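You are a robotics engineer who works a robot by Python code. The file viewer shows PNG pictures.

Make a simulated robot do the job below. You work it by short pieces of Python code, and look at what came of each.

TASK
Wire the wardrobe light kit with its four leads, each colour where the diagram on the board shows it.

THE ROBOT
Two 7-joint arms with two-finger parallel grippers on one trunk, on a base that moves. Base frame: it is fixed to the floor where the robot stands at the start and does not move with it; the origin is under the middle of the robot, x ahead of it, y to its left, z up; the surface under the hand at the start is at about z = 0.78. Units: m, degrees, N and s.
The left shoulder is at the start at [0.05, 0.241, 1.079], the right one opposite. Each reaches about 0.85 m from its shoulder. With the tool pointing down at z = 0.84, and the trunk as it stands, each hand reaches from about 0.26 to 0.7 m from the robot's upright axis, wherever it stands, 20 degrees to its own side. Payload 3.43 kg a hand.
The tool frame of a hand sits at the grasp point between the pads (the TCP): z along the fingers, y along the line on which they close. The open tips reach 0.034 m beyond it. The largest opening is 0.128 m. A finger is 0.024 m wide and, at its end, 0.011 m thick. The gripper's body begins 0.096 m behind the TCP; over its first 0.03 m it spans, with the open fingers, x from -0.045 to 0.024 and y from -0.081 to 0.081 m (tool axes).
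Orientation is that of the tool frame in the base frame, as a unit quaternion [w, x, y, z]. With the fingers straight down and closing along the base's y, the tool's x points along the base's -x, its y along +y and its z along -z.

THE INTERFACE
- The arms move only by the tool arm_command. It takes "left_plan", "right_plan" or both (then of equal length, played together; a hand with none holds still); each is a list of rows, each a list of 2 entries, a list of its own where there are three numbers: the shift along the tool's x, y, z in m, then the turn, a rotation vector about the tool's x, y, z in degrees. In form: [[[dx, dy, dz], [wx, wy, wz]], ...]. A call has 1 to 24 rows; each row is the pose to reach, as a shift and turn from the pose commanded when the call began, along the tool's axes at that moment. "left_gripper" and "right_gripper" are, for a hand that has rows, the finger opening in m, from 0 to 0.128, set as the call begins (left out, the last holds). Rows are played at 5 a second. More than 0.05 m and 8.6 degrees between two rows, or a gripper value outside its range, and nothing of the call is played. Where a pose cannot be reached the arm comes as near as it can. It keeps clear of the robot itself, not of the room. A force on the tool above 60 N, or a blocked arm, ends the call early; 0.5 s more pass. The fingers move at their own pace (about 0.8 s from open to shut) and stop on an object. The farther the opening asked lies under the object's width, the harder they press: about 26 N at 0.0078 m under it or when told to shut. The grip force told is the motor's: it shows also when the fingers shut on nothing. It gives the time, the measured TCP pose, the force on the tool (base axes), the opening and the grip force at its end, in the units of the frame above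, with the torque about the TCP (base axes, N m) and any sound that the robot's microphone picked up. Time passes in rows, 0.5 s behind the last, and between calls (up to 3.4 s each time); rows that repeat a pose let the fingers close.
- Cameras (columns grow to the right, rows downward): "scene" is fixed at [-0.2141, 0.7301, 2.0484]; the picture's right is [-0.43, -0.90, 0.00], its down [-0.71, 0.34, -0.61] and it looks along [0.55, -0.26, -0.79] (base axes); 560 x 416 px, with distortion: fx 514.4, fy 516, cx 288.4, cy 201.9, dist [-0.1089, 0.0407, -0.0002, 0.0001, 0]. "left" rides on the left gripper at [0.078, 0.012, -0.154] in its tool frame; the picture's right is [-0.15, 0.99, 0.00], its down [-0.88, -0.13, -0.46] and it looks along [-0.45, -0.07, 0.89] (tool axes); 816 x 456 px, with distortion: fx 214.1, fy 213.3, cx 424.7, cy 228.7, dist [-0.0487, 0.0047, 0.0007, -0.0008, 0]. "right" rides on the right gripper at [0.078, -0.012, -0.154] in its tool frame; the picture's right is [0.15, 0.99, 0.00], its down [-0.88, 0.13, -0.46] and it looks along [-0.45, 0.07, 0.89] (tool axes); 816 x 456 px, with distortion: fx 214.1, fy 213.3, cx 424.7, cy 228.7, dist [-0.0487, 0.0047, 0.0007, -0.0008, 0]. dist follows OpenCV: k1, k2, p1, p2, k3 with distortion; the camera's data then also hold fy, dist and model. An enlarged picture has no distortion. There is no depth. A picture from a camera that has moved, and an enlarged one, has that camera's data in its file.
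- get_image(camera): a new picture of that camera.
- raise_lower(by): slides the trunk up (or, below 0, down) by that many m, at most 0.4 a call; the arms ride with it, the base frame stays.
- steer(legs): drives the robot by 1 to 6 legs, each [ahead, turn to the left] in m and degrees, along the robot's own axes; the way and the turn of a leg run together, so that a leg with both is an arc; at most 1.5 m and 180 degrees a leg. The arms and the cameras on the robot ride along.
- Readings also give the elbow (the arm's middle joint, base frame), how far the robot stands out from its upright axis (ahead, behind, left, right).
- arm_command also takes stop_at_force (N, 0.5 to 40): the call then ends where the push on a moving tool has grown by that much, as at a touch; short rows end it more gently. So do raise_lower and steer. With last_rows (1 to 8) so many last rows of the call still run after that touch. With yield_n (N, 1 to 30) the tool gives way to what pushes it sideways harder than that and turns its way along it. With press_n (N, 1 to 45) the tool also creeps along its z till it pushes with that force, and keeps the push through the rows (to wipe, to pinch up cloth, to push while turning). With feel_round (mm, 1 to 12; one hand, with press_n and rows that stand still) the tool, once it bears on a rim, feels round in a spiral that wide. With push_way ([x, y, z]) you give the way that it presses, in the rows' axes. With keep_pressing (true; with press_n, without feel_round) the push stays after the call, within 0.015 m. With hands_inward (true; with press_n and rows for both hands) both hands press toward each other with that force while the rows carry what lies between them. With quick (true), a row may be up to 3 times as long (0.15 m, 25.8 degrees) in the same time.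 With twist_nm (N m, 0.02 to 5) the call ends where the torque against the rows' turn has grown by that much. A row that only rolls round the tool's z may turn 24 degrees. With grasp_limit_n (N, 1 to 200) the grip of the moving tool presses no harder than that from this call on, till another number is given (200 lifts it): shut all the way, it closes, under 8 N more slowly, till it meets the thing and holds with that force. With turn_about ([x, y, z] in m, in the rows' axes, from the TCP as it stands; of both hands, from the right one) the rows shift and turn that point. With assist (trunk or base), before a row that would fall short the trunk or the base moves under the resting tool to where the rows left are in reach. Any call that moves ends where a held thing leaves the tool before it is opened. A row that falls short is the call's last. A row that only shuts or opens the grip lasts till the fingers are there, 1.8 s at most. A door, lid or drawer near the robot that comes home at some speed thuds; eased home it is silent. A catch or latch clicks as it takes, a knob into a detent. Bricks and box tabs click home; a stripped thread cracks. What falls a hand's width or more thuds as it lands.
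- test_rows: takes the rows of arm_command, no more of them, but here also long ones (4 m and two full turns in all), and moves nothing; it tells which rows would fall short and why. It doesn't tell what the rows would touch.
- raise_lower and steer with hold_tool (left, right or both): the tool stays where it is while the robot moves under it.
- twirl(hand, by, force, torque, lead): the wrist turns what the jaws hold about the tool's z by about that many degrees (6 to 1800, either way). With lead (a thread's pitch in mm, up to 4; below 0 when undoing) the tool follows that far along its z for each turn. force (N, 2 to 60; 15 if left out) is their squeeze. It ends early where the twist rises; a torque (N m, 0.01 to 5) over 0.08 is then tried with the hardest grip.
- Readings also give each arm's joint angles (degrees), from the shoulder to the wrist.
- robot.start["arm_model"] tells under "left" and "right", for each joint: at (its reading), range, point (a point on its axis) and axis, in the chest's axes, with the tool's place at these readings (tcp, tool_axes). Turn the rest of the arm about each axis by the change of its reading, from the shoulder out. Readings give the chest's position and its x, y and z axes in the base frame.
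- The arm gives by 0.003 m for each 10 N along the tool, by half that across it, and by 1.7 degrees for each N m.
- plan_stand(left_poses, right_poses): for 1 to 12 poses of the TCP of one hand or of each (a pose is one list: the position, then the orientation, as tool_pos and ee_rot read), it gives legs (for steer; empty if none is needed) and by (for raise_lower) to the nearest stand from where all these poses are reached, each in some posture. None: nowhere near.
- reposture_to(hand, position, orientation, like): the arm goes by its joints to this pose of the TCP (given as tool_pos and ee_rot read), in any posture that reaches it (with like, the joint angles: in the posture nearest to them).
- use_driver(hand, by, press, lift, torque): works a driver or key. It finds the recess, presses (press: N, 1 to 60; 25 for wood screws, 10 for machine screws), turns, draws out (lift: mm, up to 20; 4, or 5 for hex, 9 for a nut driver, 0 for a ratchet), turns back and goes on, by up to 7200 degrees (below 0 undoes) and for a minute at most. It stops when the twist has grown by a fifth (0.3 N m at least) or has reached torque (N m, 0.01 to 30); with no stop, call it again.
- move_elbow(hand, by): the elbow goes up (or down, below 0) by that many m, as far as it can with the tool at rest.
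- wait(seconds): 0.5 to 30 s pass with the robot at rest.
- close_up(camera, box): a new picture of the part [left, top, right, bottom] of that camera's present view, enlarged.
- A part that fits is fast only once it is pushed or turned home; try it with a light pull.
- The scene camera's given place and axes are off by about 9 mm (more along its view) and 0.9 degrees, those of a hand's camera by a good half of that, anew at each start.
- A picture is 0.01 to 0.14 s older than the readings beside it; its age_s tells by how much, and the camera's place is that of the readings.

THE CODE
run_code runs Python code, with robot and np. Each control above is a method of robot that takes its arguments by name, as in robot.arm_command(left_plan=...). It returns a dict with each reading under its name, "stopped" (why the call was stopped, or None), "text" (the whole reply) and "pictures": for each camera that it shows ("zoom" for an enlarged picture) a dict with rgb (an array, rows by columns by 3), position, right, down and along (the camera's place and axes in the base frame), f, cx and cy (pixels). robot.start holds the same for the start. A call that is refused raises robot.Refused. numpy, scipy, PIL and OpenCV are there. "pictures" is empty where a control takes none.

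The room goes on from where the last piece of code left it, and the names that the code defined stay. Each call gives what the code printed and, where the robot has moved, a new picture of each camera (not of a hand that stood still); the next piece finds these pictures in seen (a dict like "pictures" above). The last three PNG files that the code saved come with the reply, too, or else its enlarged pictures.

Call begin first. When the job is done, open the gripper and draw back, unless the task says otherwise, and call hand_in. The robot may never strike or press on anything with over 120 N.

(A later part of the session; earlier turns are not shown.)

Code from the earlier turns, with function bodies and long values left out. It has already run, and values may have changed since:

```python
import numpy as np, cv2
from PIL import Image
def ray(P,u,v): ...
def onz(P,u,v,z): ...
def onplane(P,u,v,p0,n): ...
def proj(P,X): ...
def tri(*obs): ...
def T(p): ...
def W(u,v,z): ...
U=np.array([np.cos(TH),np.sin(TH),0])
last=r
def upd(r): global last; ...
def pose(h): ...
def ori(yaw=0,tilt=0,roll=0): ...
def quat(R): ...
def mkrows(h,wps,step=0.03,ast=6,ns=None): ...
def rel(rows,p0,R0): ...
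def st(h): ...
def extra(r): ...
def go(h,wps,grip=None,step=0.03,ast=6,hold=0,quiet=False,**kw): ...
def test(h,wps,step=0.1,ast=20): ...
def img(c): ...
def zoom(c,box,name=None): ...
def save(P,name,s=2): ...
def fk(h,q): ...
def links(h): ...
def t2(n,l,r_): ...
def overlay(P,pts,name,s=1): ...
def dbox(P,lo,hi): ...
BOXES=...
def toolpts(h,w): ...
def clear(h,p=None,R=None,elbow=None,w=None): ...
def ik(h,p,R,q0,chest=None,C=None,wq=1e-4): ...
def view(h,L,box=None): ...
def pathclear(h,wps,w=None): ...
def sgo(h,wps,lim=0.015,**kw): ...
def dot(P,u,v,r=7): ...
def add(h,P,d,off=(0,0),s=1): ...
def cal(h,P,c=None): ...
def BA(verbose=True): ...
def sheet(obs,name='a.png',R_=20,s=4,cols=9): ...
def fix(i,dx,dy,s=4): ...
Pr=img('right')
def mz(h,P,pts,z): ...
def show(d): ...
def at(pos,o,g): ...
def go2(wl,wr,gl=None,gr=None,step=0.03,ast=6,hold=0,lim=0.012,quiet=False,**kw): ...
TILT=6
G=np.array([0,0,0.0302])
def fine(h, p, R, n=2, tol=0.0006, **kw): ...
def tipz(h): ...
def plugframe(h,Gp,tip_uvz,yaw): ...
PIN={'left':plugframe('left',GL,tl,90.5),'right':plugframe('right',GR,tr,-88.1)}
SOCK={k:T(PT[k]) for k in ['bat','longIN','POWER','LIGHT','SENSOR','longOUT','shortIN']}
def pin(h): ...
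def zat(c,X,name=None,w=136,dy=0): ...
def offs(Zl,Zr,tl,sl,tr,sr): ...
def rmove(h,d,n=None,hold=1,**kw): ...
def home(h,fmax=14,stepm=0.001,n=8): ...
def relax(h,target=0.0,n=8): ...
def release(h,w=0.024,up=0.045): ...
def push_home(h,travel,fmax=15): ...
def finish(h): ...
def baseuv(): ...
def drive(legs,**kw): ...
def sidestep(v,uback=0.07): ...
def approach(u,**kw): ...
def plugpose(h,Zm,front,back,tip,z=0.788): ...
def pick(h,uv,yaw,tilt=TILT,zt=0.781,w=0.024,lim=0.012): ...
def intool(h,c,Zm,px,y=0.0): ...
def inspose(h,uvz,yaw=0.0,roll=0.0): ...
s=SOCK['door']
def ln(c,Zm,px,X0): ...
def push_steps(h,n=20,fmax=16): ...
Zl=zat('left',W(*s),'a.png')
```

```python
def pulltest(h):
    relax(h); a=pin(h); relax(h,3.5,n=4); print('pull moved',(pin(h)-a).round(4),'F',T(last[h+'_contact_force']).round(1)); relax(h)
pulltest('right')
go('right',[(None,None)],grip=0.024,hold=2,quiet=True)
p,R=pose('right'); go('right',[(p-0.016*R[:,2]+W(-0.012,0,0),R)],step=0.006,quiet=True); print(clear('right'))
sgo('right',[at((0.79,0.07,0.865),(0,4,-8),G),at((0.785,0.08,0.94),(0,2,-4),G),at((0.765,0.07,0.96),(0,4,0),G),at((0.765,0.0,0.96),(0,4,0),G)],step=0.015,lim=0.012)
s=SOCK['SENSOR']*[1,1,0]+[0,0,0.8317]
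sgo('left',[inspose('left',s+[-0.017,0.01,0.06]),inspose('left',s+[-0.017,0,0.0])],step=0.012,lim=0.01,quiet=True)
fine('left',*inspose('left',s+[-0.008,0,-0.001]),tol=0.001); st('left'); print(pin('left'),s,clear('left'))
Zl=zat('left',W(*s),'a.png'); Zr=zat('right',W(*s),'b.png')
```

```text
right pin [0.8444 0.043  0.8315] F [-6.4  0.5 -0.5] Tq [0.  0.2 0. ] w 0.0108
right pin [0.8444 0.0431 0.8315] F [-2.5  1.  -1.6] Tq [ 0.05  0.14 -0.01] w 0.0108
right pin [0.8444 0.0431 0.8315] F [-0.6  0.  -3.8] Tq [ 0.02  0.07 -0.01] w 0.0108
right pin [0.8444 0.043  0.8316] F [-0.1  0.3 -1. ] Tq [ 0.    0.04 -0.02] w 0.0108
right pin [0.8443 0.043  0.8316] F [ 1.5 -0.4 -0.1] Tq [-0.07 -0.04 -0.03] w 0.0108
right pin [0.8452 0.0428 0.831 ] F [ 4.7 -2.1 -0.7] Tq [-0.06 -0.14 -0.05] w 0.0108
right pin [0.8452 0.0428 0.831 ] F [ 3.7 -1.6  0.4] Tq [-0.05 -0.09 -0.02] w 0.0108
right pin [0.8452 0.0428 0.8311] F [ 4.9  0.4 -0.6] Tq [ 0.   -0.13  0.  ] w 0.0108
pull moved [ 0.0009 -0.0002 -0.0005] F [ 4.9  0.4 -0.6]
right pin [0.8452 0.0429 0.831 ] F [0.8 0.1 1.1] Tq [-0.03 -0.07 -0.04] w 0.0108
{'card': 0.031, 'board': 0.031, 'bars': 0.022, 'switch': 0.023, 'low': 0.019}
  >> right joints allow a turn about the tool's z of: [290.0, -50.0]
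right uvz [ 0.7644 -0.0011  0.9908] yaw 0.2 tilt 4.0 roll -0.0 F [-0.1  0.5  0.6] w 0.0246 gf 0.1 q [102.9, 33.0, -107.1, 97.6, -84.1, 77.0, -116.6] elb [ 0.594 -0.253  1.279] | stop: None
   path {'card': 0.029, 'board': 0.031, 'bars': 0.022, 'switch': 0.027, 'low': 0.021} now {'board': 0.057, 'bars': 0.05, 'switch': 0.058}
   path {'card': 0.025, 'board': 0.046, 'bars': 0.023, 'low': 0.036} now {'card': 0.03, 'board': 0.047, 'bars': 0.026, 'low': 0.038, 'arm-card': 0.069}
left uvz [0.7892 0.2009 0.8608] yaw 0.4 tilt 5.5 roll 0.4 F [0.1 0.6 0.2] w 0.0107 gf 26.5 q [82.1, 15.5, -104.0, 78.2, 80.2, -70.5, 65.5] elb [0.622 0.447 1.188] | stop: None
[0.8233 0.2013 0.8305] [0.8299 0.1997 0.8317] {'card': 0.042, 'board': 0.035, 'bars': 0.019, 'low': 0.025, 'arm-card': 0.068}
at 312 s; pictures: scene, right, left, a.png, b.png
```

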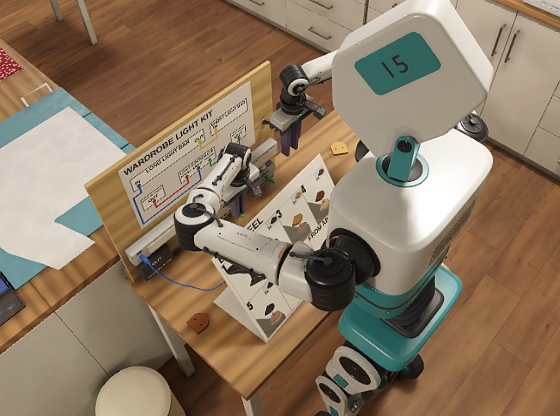

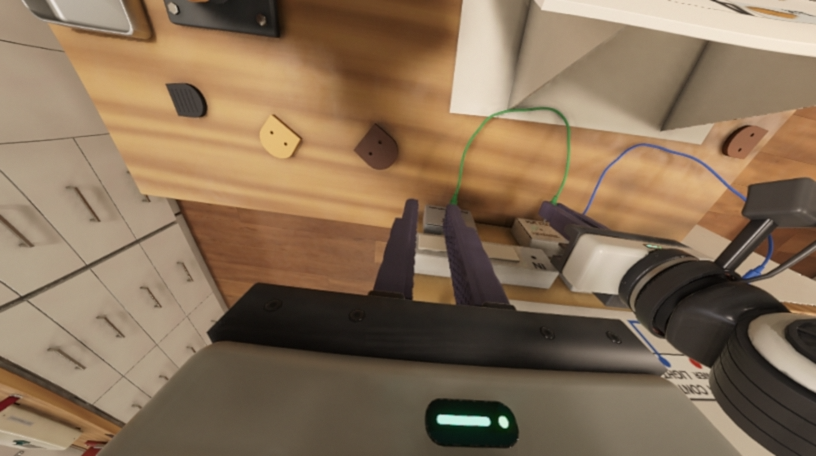

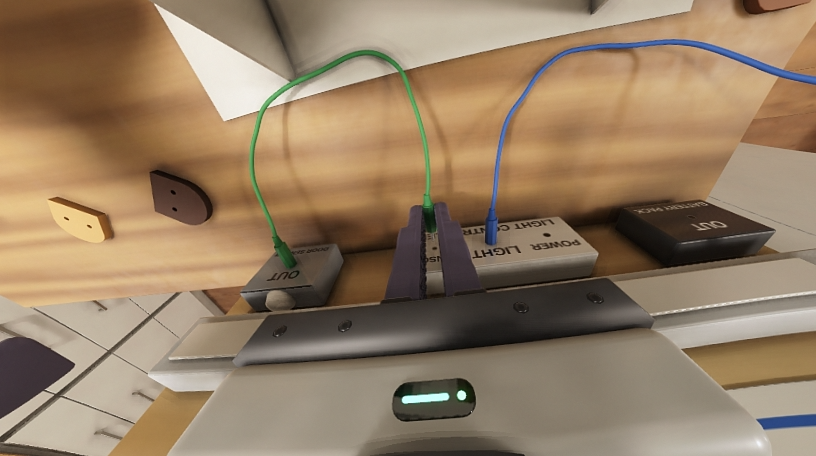

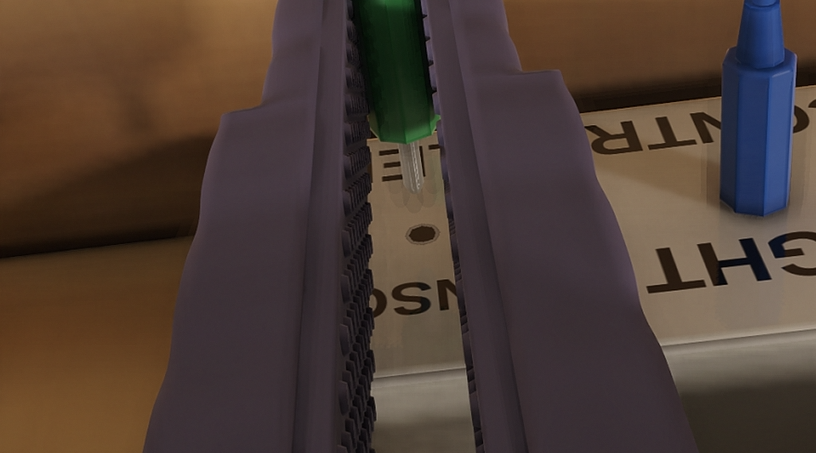

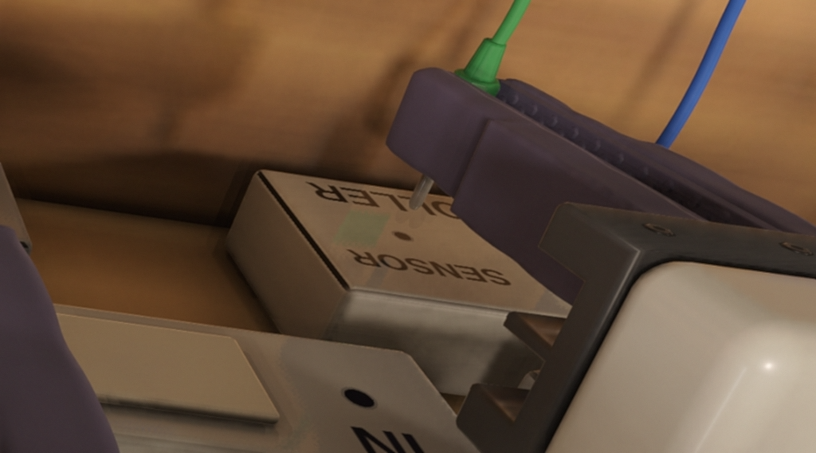

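```python
d=offs(Zl,Zr,(415,190),(423,234),(413,207),(403,236))
assert np.abs(d[1:]).max()<0.005
rmove('left',[0,d[1],d[2]]); rmove('left',[d[0]-0.003,0,0],stop_at_force=3)
Zl=zat('left',W(*s),'a.png'); Zr=zat('right',W(*s),'b.png')
```

```text
tip [0.8225 0.2013 0.8298] [0.0003, 0.0003] sock [0.8314 0.2017 0.8311] [0.0002, 0.0002] sock-tip [0.0089 0.0004 0.0013]
left pin [0.8229 0.2009 0.8319] F [ 0.7 -0.2 -0.5] Tq [-0.02 -0.02 -0.04] w 0.0107
left pin [0.828  0.2012 0.8315] F [ 0.2  0.2 -0.8] Tq [-0.02 -0.02  0.01] w 0.0107
at 313 s; pictures: scene, left, a.png, b.png
```

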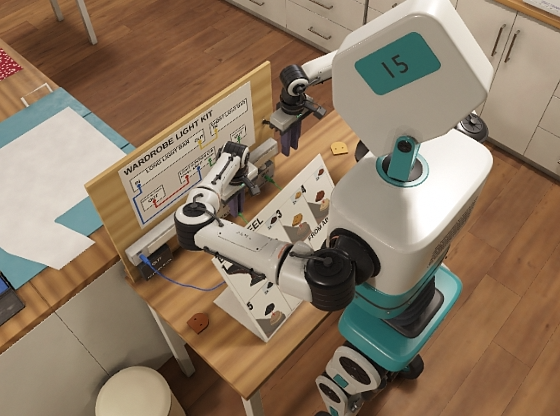

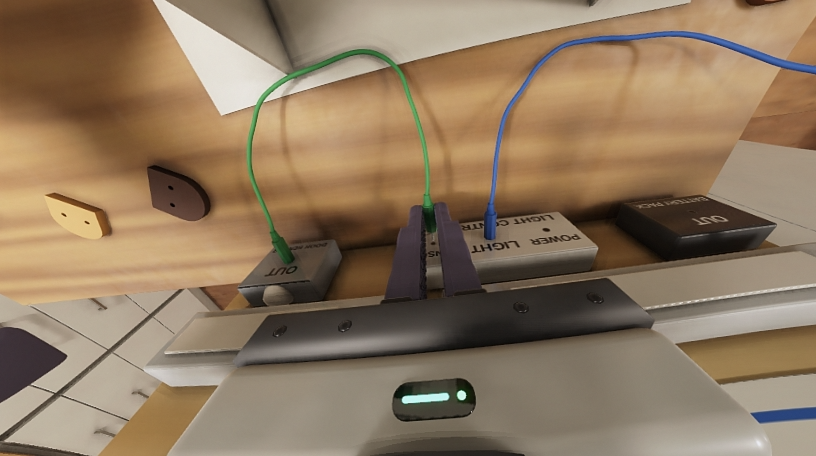

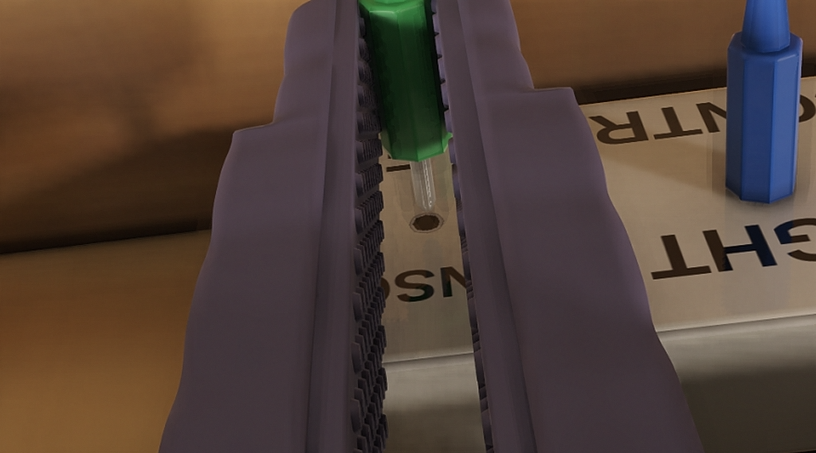

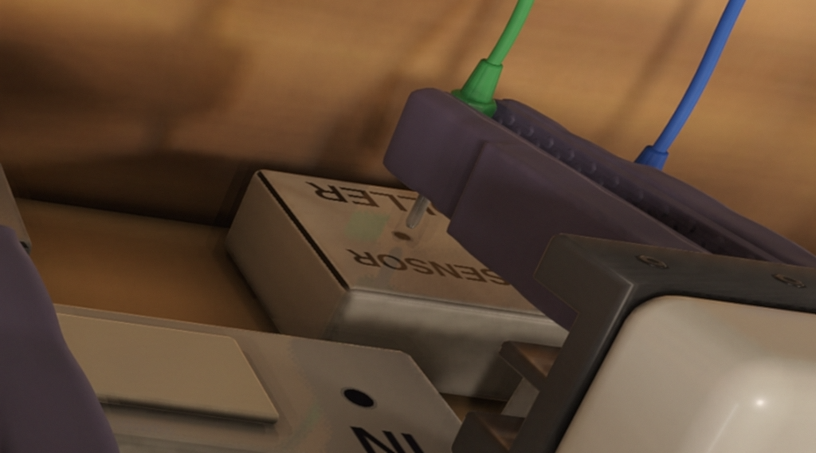

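```python
d=offs(Zl,Zr,(427,210),(427,222),(410,226),(403,236))
rmove('left',[0,np.clip(d[1],-.001,.001),np.clip(d[2],-.001,.001)])
r=rmove('left',[d[0]+0.0065,0,0],n=10,stop_at_force=5)
Zl=zat('left',W(*s),'a.png'); Zr=zat('right',W(*s),'b.png')
```

```text
tip [0.8278 0.2026 0.8304] [0.0001, 0.0001] sock [0.8313 0.2024 0.8297] [0.0005, 0.0005] sock-tip [ 0.0035 -0.0002 -0.0007]
left pin [0.8277 0.2009 0.8315] F [1.2 0.8 0. ] Tq [-0.05 -0.02  0.01] w 0.0107
left pin [0.8382 0.2011 0.8306] F [-2.3 -0.8 -1.2] Tq [-0.02  0.11  0.  ] w 0.0107
at 316 s; pictures: scene, left, a.png, b.png
```

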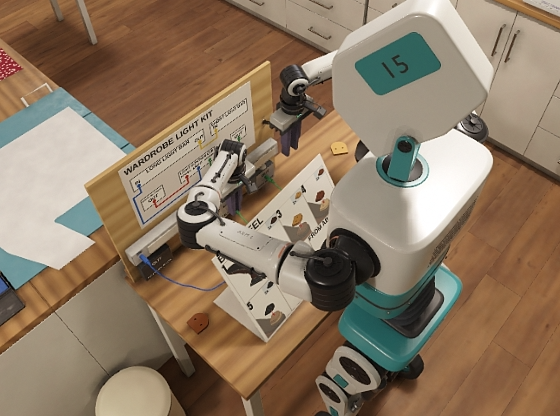

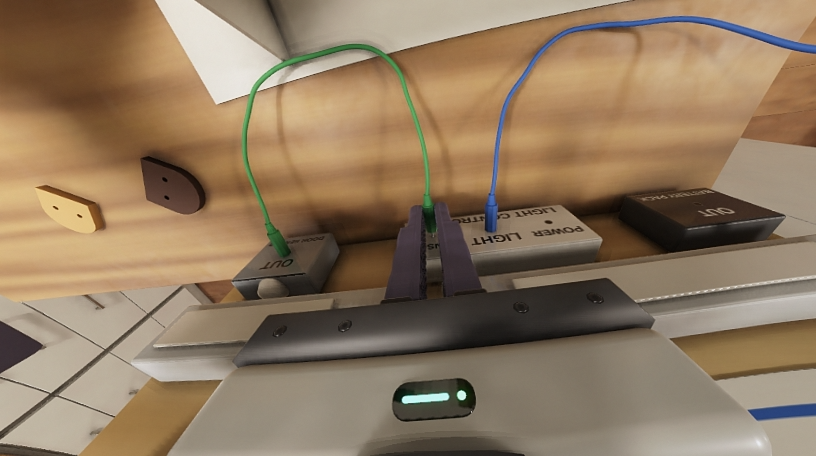

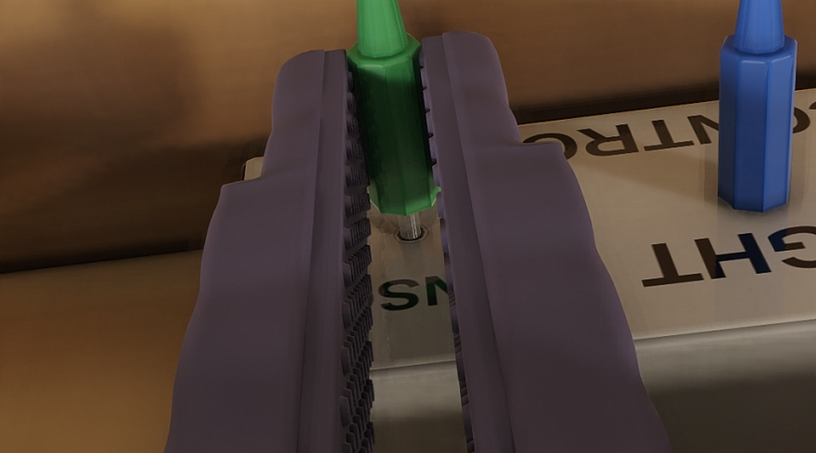

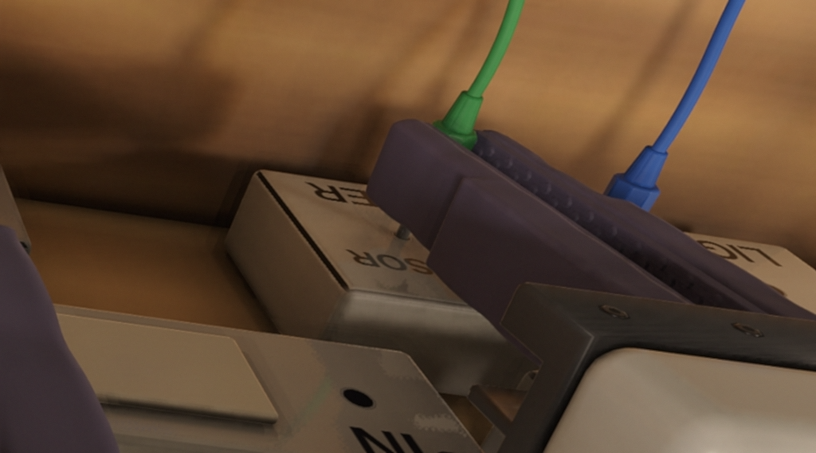

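```python
ok=push_steps('left')
if ok:
    pulltest('left')
    release('left',up=0.03)
    sgo('left',[at((0.788,0.21,0.93),(0,3),G),at((0.775,0.24,0.97),(0,3),G)],quiet=True); st('left')
Zl=zat('left',W(*SOCK['door']),'a.png'); Zr=zat('right',W(*s),'b.png')
```

```text
left pin [0.8396 0.1996 0.831 ] F [-3.4  0.7  0.1] Tq [-0.06  0.11 -0.02] w 0.0107
left pin [0.8407 0.2004 0.8314] F [-5.5  1.3  1.3] Tq [0.02 0.14 0.03] w 0.0107
left pin [0.8412 0.2005 0.8315] F [-6.   0.7  1.5] Tq [0.03 0.15 0.01] w 0.0107
left pin [0.8408 0.2    0.8319] F [-7.2  0.3  1.4] Tq [-0.01  0.28  0.02] w 0.0107
left pin [0.8412 0.1999 0.8318] F [-10.    0.7   1. ] Tq [ 0.03  0.27 -0.01] w 0.0107
left pin [0.842  0.1999 0.831 ] F [-11.3   1.6   1.9] Tq [0.05 0.27 0.01] w 0.0107
left pin [0.8447 0.1996 0.8311] F [-8.9 -0.5  0.1] Tq [-0.02  0.25 -0.01] w 0.0107
  >> left joints allow a turn about the tool's z of: [230.0, -110.0]
  >> heard: snap
left pin [0.8465 0.1999 0.8315] F [-9.   0.9  0.8] Tq [0.03 0.25 0.  ] w 0.0107
left pin [0.8465 0.1997 0.8314] F [-12.6   0.7   1.8] Tq [0.05 0.3  0.01] w 0.0107
heard True
left pin [0.8465 0.1998 0.8315] F [-6.9 -1.1 -1.4] Tq [ 0.02  0.23 -0.06] w 0.0107
left pin [0.8465 0.1999 0.8316] F [-2.  -1.3 -2.6] Tq [-0.07  0.15 -0.08] w 0.0107
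left pin [0.8465 0.1999 0.8316] F [ 1.4 -1.4 -0.8] Tq [-0.06 -0.01 -0.07] w 0.0107
left pin [0.8465 0.1999 0.8316] F [-0.2 -1.2  0.7] Tq [-0.05 -0.01  0.  ] w 0.0107
left pin [0.8466 0.1999 0.8316] F [ 2.9 -0.2  0. ] Tq [-0.03 -0.07 -0.04] w 0.0107
pull moved [0. 0. 0.] F [ 2.9 -0.2  0. ]
left pin [0.8465 0.1999 0.8316] F [0.1 0.3 0.7] Tq [-0.02 -0.   -0.02] w 0.0107
left uvz [0.8053 0.1998 0.8922] yaw 0.1 tilt 5.7 roll 0.1 F [ 0.4 -0.4  0.1] w 0.0247 gf 0.1 q [85.1, 15.2, -102.2, 76.2, 83.3, -73.1, 62.4] elb [0.624 0.446 1.204] | stop: None
Traceback (most recent call last):
  File "code69", line 6, in <module>
    sgo('left',[at((0.788,0.21,0.93),(0,3),G),at((0.775,0.24,0.97),(0,3),G)],quiet=True); st('left')
    ~~~^^^^^^^^^^^^^^^^^^^^^^^^^^^^^^^^^^^^^^^^^^^^^^^^^^^^^^^^^^^^^^^^^^^^^^^^^^^^^^^^^
  File "code17", line 10, in sgo
    if m and min(m.values())<lim: raise Exception('too close %s'%m)
                                  ^^^^^^^^^^^^^^^^^^^^^^^^^^^^^^^^^
Exception: too close {'card': 0.05, 'board': 0.021, 'bars': 0.011, 'low': 0.012}
at 332 s; pictures: scene, left
```

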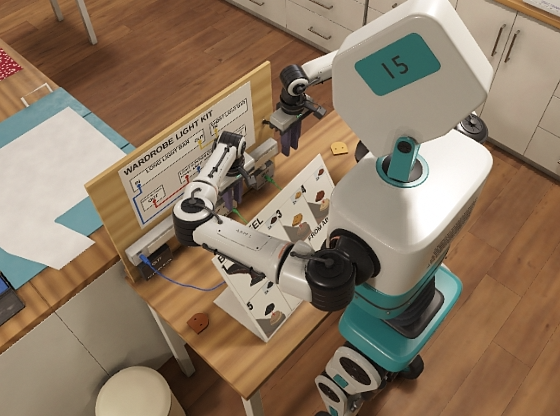

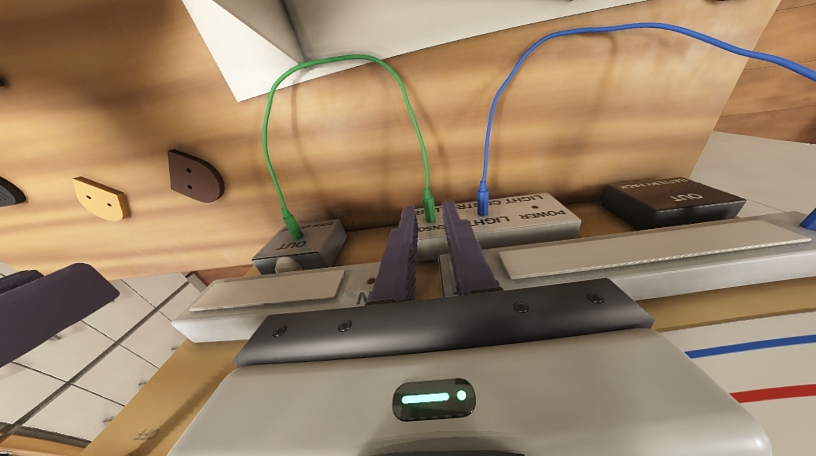

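```python
sgo('left',[at((0.788,0.21,0.93),(0,3),G),at((0.775,0.24,0.97),(0,3),G)],quiet=True,lim=0.008)
Zl=zat('left',W(*SOCK['door']),'a.png'); Zr=zat('right',W(*SOCK['SENSOR']),'b.png')
go2([(W(0.765,0.28,1.10),ori(0,5)),(W(0.74,0.32,1.20),ori(0,12))],[(W(0.76,0.0,1.10),ori(0,5)),(W(0.74,-0.05,1.20),ori(0,12))],gl=0.034,gr=0.034)
sidestep(-0.05); approach(0.02); st('left'); st('right')
```

```text
path {'card': 0.05, 'board': 0.021, 'bars': 0.011, 'low': 0.012} now {'board': 0.048, 'bars': 0.047}
  path left {'board': 0.049, 'bars': 0.053}
  path right {'board': 0.059, 'bars': 0.056, 'switch': 0.057}
left uvz [0.741  0.3198 1.2004] yaw -0.0 tilt 11.9 roll 0.0 F [ 0.8  0.2 -0.5] w 0.0336 gf 0.1 q [115.5, 40.1, -86.3, 99.4, 102.5, -100.2, 59.9] elb [0.542 0.563 1.342] | stop: None
      {}
right uvz [ 0.7411 -0.0488  1.2009] yaw -0.1 tilt 11.9 roll 0.0 F [-0.1 -0.4  0.7] w 0.034 gf 0.1 q [122.9, 42.3, -95.4, 100.9, -73.4, 95.9, -120.4] elb [ 0.538 -0.295  1.361] | stop: None
      {}
base [0.071 0.134 0.8  ]
base [ 0.077 -0.046  1.4  ]
base [ 0.077 -0.051  0.3  ]
base [ 0.018 -0.051  0.4  ]
left uvz [0.4876 0.1297 1.2019] yaw -0.5 tilt 12.0 roll 0.2 F [-0.   0.4 -0.2] w 0.0336 gf 0.0 q [115.4, 40.1, -86.1, 99.4, 102.5, -100.4, 59.9] elb [0.291 0.374 1.34 ] | stop: None
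right uvz [ 0.4824 -0.2408  1.2029] yaw -0.6 tilt 12.0 roll -0.1 F [-0.5 -0.5 -0.6] w 0.034 gf 0.0 q [123.5, 42.3, -96.3, 101.0, -73.0, 95.4, -120.5] elb [ 0.275 -0.485  1.365] | stop: None
at 349 s; pictures: scene, right, left, a.png, b.png
```

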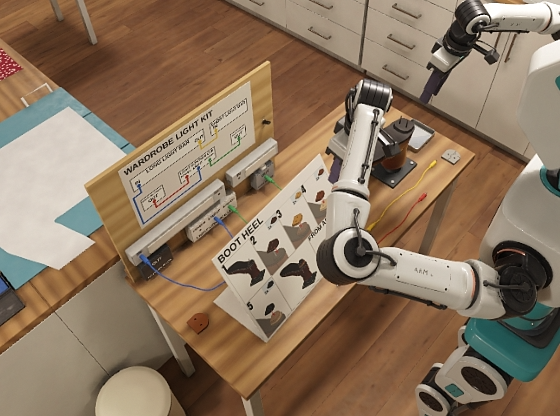

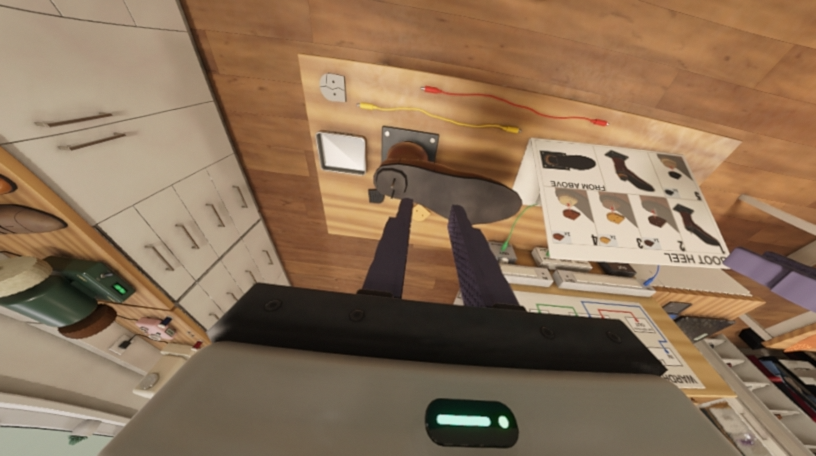

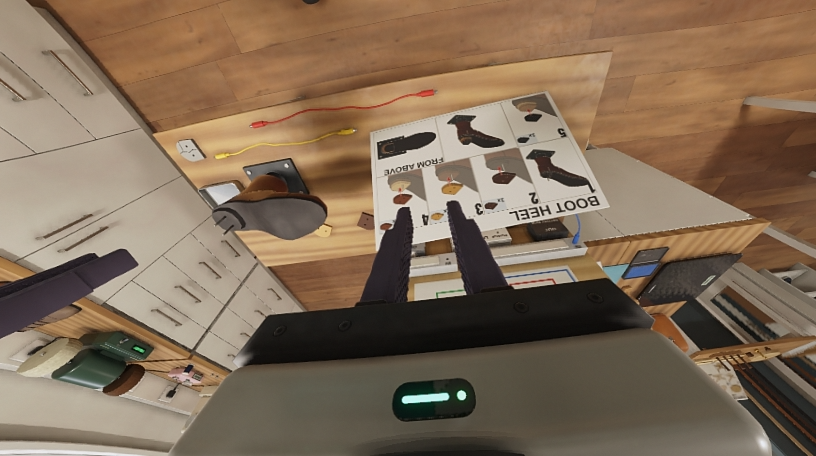

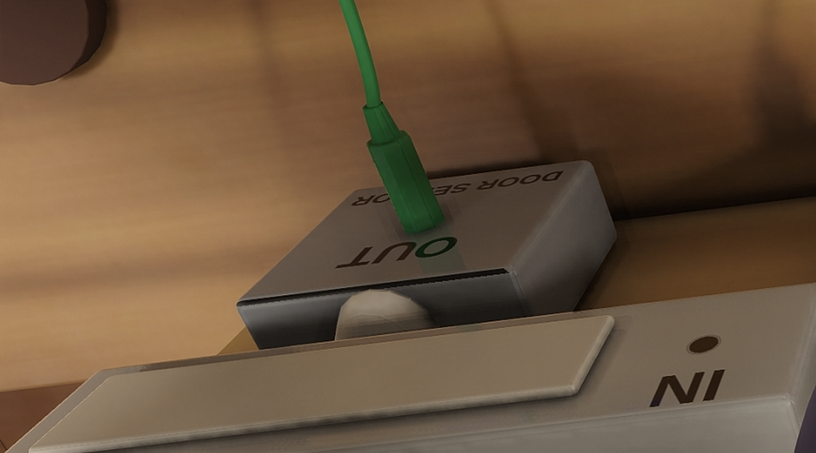

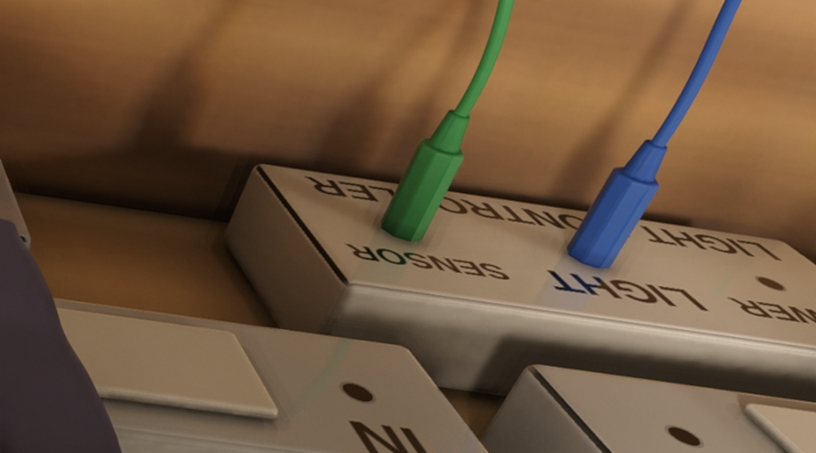

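```python
wl=[at((0.43,0.157,1.10),(30,TILT),G),at((0.42,0.157,0.98),(90,TILT),G),at((0.43,0.157,0.85),(90,TILT),G)]
wr=[at((0.42,-0.251,1.12),(-30,TILT),G),at((0.40,-0.251,1.0),(-90,TILT),G),at((0.415,-0.251,0.85),(-90,TILT),G)]
test('left',wl+[at((0.43,0.157,0.786),(92,TILT),G)]); test('right',wr+[at((0.427,-0.251,0.786),(-90,TILT),G)])
print(pathclear('left',wl),pathclear('right',wr))
```

```text
every row is in reach
every row is in reach
{'card': 0.058} {'boot': 0.024}
at 349 s; pictures: scene
```

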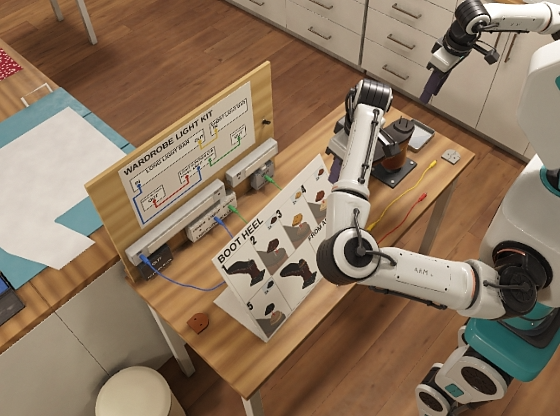

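```python
go2(wl[:2],wr[:2],hold=1)
PB1=cal('right',img('right')); PB2=cal('left',img('left'))
go2(wl[2:],wr[2:],hold=1)
Zl=zat('left',W(0.431,0.157,0.788),'a.png'); Zr=zat('right',W(0.427,-0.251,0.788),'b.png')
```

```text
path left {}
  path right {'boot': 0.066}
left uvz [0.4185 0.1528 1.0112] yaw 89.9 tilt 6.1 roll 0.2 F [0.5 0.  0.2] w 0.0336 gf 0.1 q [103.6, 45.4, -103.3, 116.0, 94.9, -88.2, 158.8] elb [0.294 0.398 1.279] | stop: None
      {}
right uvz [ 0.401  -0.2493  1.0286] yaw -89.9 tilt 6.2 roll -0.2 F [-0.2 -0.7  0.9] w 0.034 gf 0.1 q [116.1, 43.8, -114.2, 119.9, -78.3, 82.4, -18.9] elb [ 0.288 -0.493  1.329] | stop: None
      {'boot': 0.074}
  path left {'card': 0.058}
  path right {'boot': 0.024}
left uvz [0.4307 0.1544 0.8807] yaw 90.0 tilt 5.8 roll -0.2 F [0.5 0.  0.1] w 0.0336 gf 0.0 q [91.1, 41.6, -112.6, 109.7, 80.8, -74.4, 159.6] elb [0.312 0.381 1.227] | stop: None
      {'card': 0.057}
right uvz [ 0.4165 -0.2478  0.8788] yaw -89.9 tilt 5.8 roll 0.2 F [ 0.8 -0.5  0.2] w 0.034 gf 0.0 q [100.0, 38.0, -124.4, 113.0, -95.8, 66.6, -15.2] elb [ 0.325 -0.469  1.259] | stop: None
      {'boot': 0.023, 'arm-boot': 0.074}
at 355 s; pictures: scene, right, left, a.png, b.png
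```

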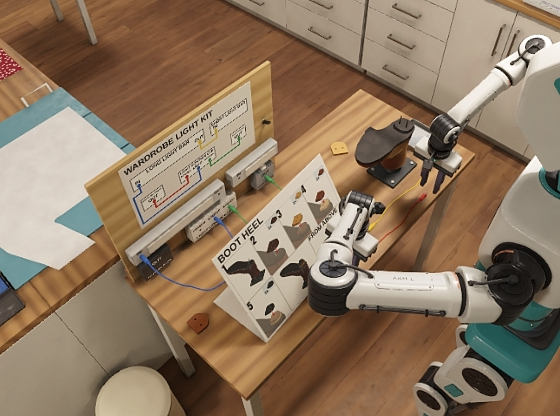

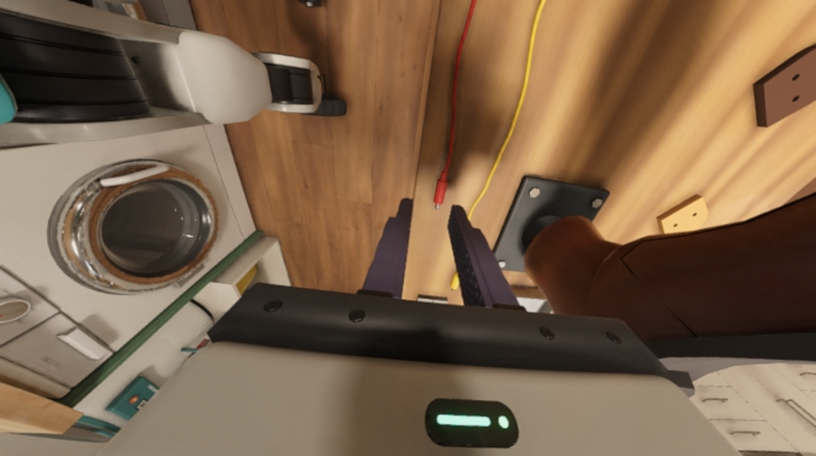

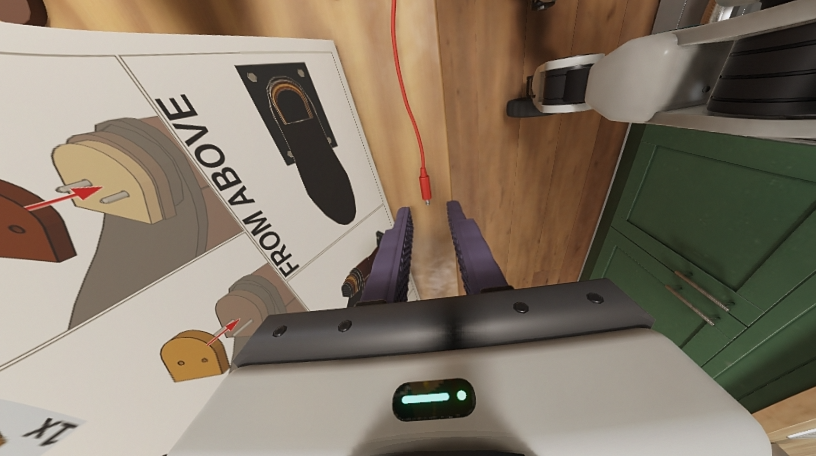

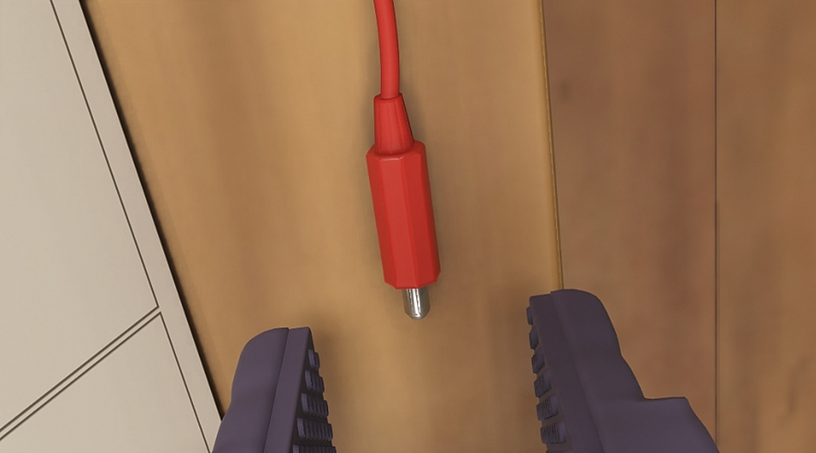

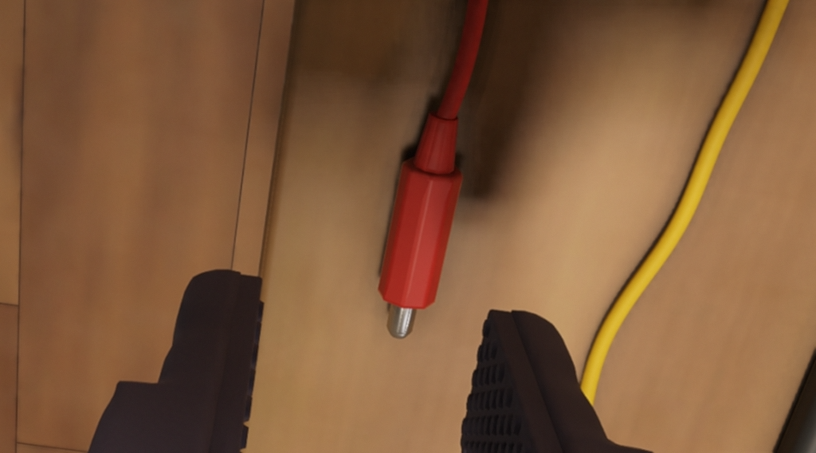

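```python
gl,yawL=plugpose('left',Zl,(412,277),(396,152),(417,318))
gr,yawR=plugpose('right',Zr,(407,296),(432,171),(398,336))
Q=cal('right',Pr)
for z in(0.98,1.0):
    print(z,[tuple(T(onz(Q,a/2,b/2,z))[:2].round(3)) for a,b in[(819,140),(790,90),(740,60),(680,52),(620,60),(560,68),(510,64),(480,72),(472,100),(485,145),(520,165),(640,200),(700,212)]])
pts=[W(u,v,z) for u in(0.5,0.52,0.54) for v in np.arange(-0.35,-0.04,0.05) for z in(1.0,)]
overlay(PB1,pts,'a.png',2)
```

```text
{'f': array([0.4323, 0.1666, 0.788 ]), 'b': array([0.4318, 0.1398, 0.788 ]), 't': array([0.4325, 0.1761, 0.788 ])} yaw 88.9 grip [0.432  0.1496 0.788 ] len 0.026804663773306307 pin 0.009502105029939426
{'f': array([ 0.4291, -0.2651,  0.788 ]), 'b': array([ 0.429 , -0.2383,  0.788 ]), 't': array([ 0.4289, -0.2744,  0.788 ])} yaw -90.2 grip [ 0.4291 -0.2481  0.788 ] len 0.026800186566514783 pin 0.009302150289046051
0.98 [(np.float64(0.56), np.float64(-0.069)), (np.float64(0.534), np.float64(-0.093)), (np.float64(0.522), np.float64(-0.128)), (np.float64(0.523), np.float64(-0.17)), (np.float64(0.532), np.float64(-0.212)), (np.float64(0.542), np.float64(-0.255)), (np.float64(0.544), np.float64(-0.291)), (np.float64(0.551), np.float64(-0.314)), (np.float64(0.568), np.float64(-0.324)), (np.float64(0.596), np.float64(-0.321)), (np.float64(0.607), np.float64(-0.296)), (np.float64(0.619), np.float64(-0.204)), (np.float64(0.622), np.float64(-0.157))]
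1.0 [(np.float64(0.562), np.float64(-0.067)), (np.float64(0.537), np.float64(-0.09)), (np.float64(0.525), np.float64(-0.124)), (np.float64(0.526), np.float64(-0.163)), (np.float64(0.535), np.float64(-0.203)), (np.float64(0.545), np.float64(-0.244)), (np.float64(0.546), np.float64(-0.278)), (np.float64(0.553), np.float64(-0.299)), (np.float64(0.569), np.float64(-0.309)), (np.float64(0.596), np.float64(-0.306)), (np.float64(0.606), np.float64(-0.283)), (np.float64(0.618), np.float64(-0.195)), (np.float64(0.62), np.float64(-0.151))]
at 355 s; pictures: a.png
```

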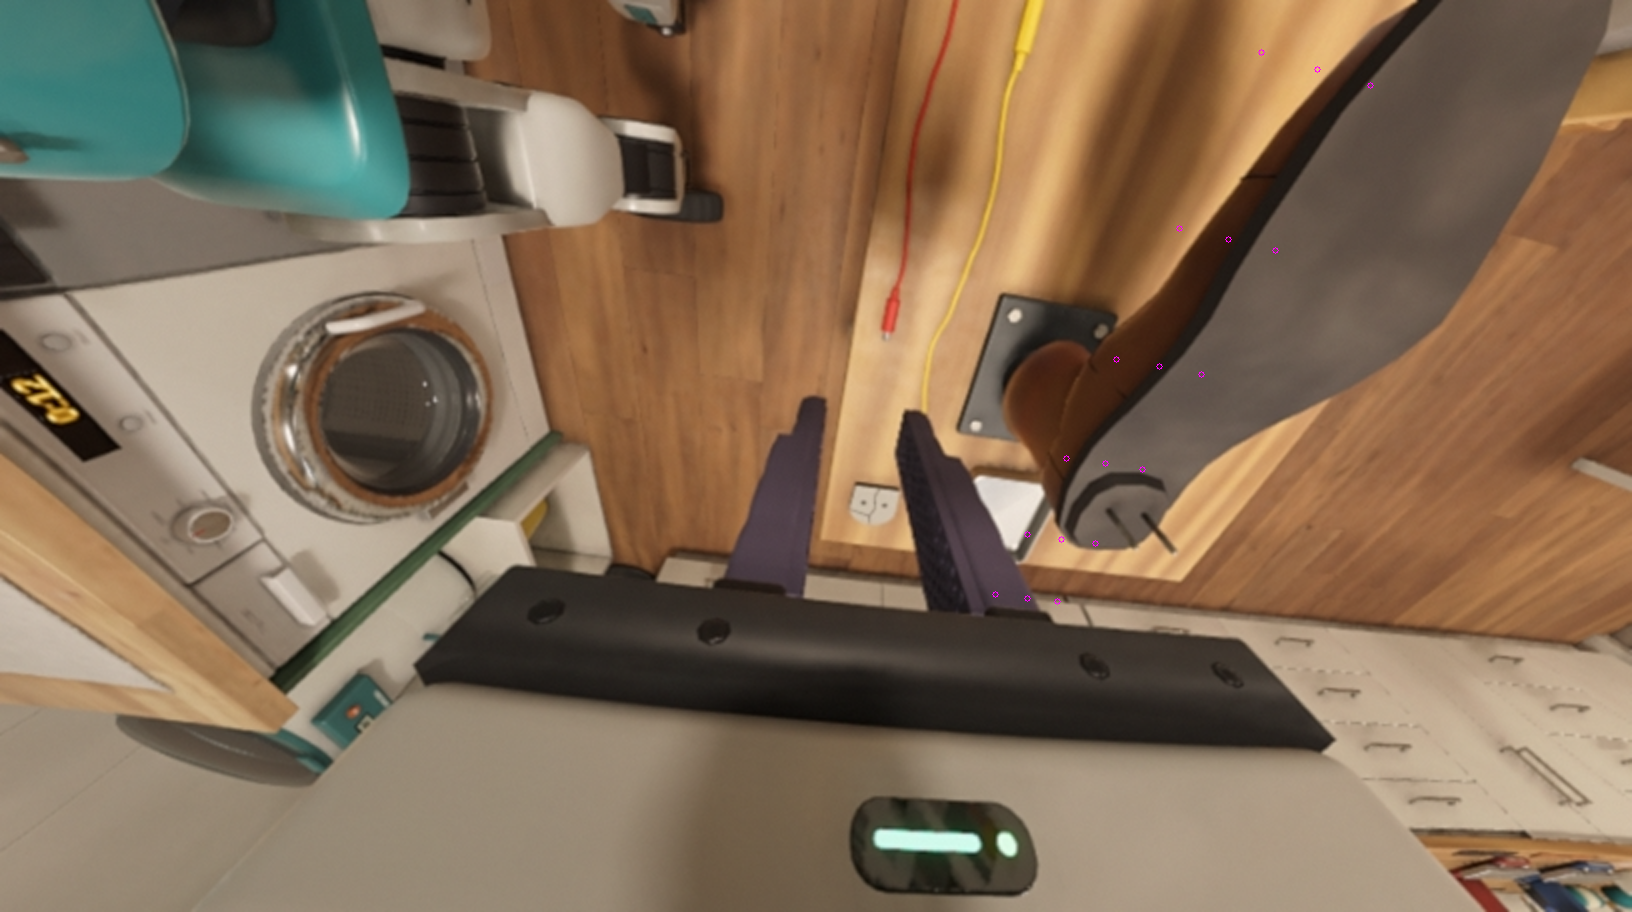

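```python
BOXES['boot']=([0.52,-0.33,0.78],[0.625,-0.062,1.04])
pick('left',gl,yawL); GL=pose('left'); ZgL=zoom('left',[356,180,492,256],'a.png')
pick('right',gr,yawR); GR=pose('right'); ZgR=zoom('right',[356,180,492,256],'b.png')
```

```text
{'card': 0.035}
{'card': 0.039}
  >> left joints allow a turn about the tool's z of: [330.0, -10.0]
  >> stopped in row 12 (left hand): the force on the tool changed by as much as was asked; the commanded pose now lies on the row's line, as far along as the tool got
left pin [0.4303 0.1796 0.7852] F [ 0.1 -0.7  0. ] Tq [0.06 0.02 0.01] w 0.0234
touch z 0.7804
left pin [0.4304 0.1796 0.7853] F [0.  0.6 0.5] Tq [-0.05 -0.01  0.01] w 0.0234
left uvz [0.4297 0.1454 0.8154] yaw 88.6 tilt 5.8 roll -0.0 F [ 0.7 -0.2  0.2] w 0.0108 gf 26.0 q [84.0, 37.4, -115.8, 103.8, 74.9, -68.3, 159.7] elb [0.32  0.366 1.188] | stop: None
tipz 0.7803678149564968 {'card': 0.043}
{'boot': 0.025}
{'boot': 0.024, 'arm-boot': 0.05}
  >> right joints allow a turn about the tool's z of: [190.0, -150.0]
  >> stopped in row 13 (right hand): the force on the tool changed by as much as was asked; the commanded pose now lies on the row's line, as far along as the tool got
right pin [ 0.4274 -0.2807  0.7849] F [-0.4  1.   0.2] Tq [ 0.02  0.02 -0.02] w 0.0237
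touch z 0.7806
right pin [ 0.4292 -0.2804  0.786 ] F [-0.4 -0.1  0.7] Tq [-0.02 -0.02  0.  ] w 0.0237
right uvz [ 0.4294 -0.2457  0.8168] yaw -90.0 tilt 6.3 roll -0.3 F [-0.6 -0.2 -0.9] w 0.0107 gf 26.2 q [91.4, 33.9, -125.7, 104.1, -100.2, 62.0, -16.3] elb [ 0.337 -0.448  1.221] | stop: None
tipz 0.7816886641275977 {'boot': 0.024, 'arm-boot': 0.048}
at 373 s; pictures: scene, right, left, a.png, b.png
```

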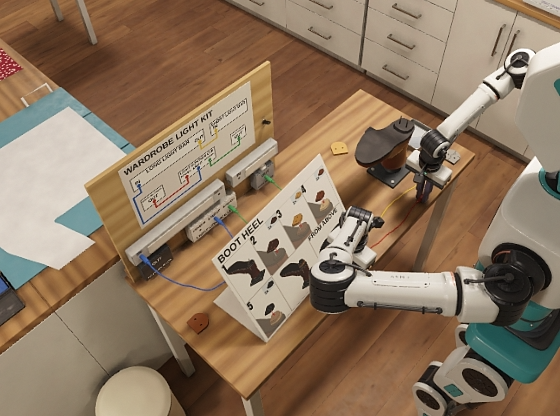

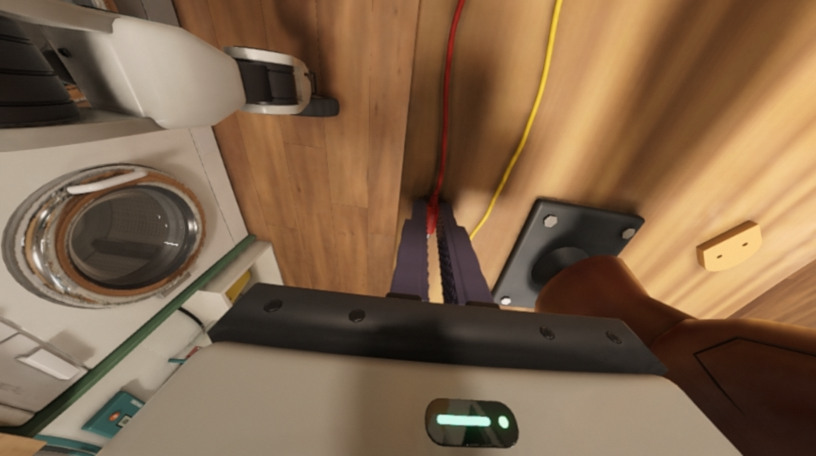

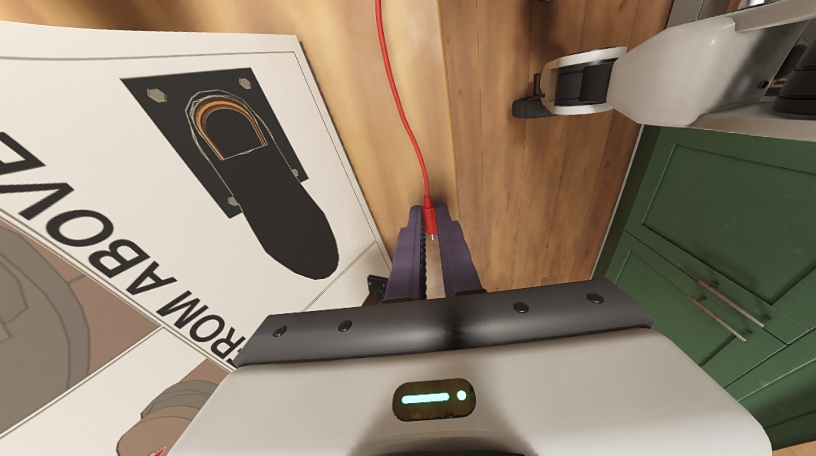

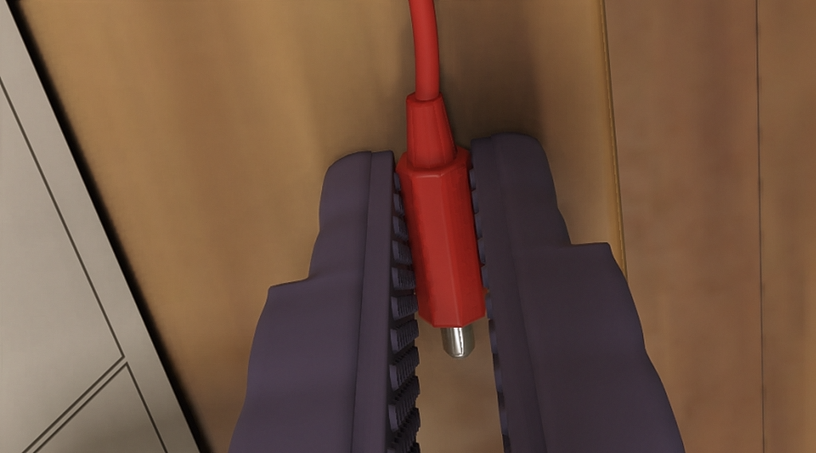

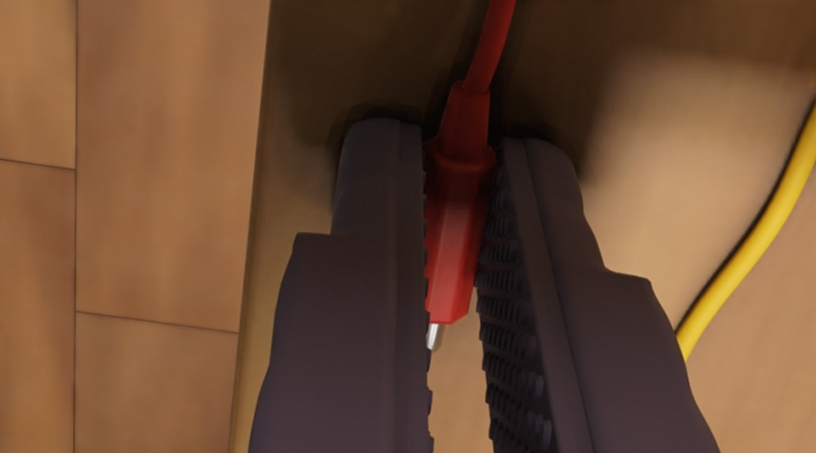

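```python
tl=mz('left',ZgL,dict(t=(459,354)),0.7865)['t']; PIN['left']=plugframe('left',GL,tl,yawL)
tr=mz('right',ZgR,dict(t=(429,350)),0.7865)['t']; PIN['right']=plugframe('right',GR,tr,yawR); print(PIN)
go2([at((0.42,0.14,0.84),(89,TILT),G),at((0.41,0.125,0.93),(65,TILT),G),at((0.42,0.095,1.05),(25,TILT),G),at((0.45,0.08,1.13),(0,10),G),at((0.50,0.08,1.19),(0,12),G)],
    [at((0.415,-0.24,0.84),(-90,TILT),G),at((0.405,-0.225,0.93),(-65,TILT),G),at((0.42,-0.195,1.05),(-25,TILT),G),at((0.45,-0.18,1.13),(0,10),G),at((0.50,-0.18,1.19),(0,12),G)],step=0.02,ast=5,hold=1)
Za=zat('left',W(*pin('right')),'a.png'); Zb=zat('right',W(*pin('left')),'b.png')
```

```text
{'left': (array([-0.0292,  0.    ,  0.032 ]), array([-0.995 ,  0.    ,  0.1003])), 'right': (array([-0.0267,  0.    ,  0.0334]), array([-0.994 ,  0.    ,  0.1098]))}
  path left {'card': 0.046}
  path right {'boot': 0.026}
left uvz [0.4926 0.0808 1.2205] yaw -0.2 tilt 12.2 roll -0.1 F [-1.3 -0.4 -0.5] w 0.0105 gf 25.4 q [119.2, 31.2, -87.8, 92.5, 105.3, -100.0, 62.4] elb [0.307 0.335 1.36 ] | stop: None
      {}
right uvz [ 0.4933 -0.1821  1.2195] yaw -0.1 tilt 12.1 roll 0.5 F [ 0.4 -0.1 -0.3] w 0.0106 gf 25.9 q [124.9, 31.7, -95.3, 93.1, -70.2, 95.5, -118.0] elb [ 0.297 -0.435  1.382] | stop: None
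      {}
at 379 s; pictures: scene, right, left, a.png, b.png
```

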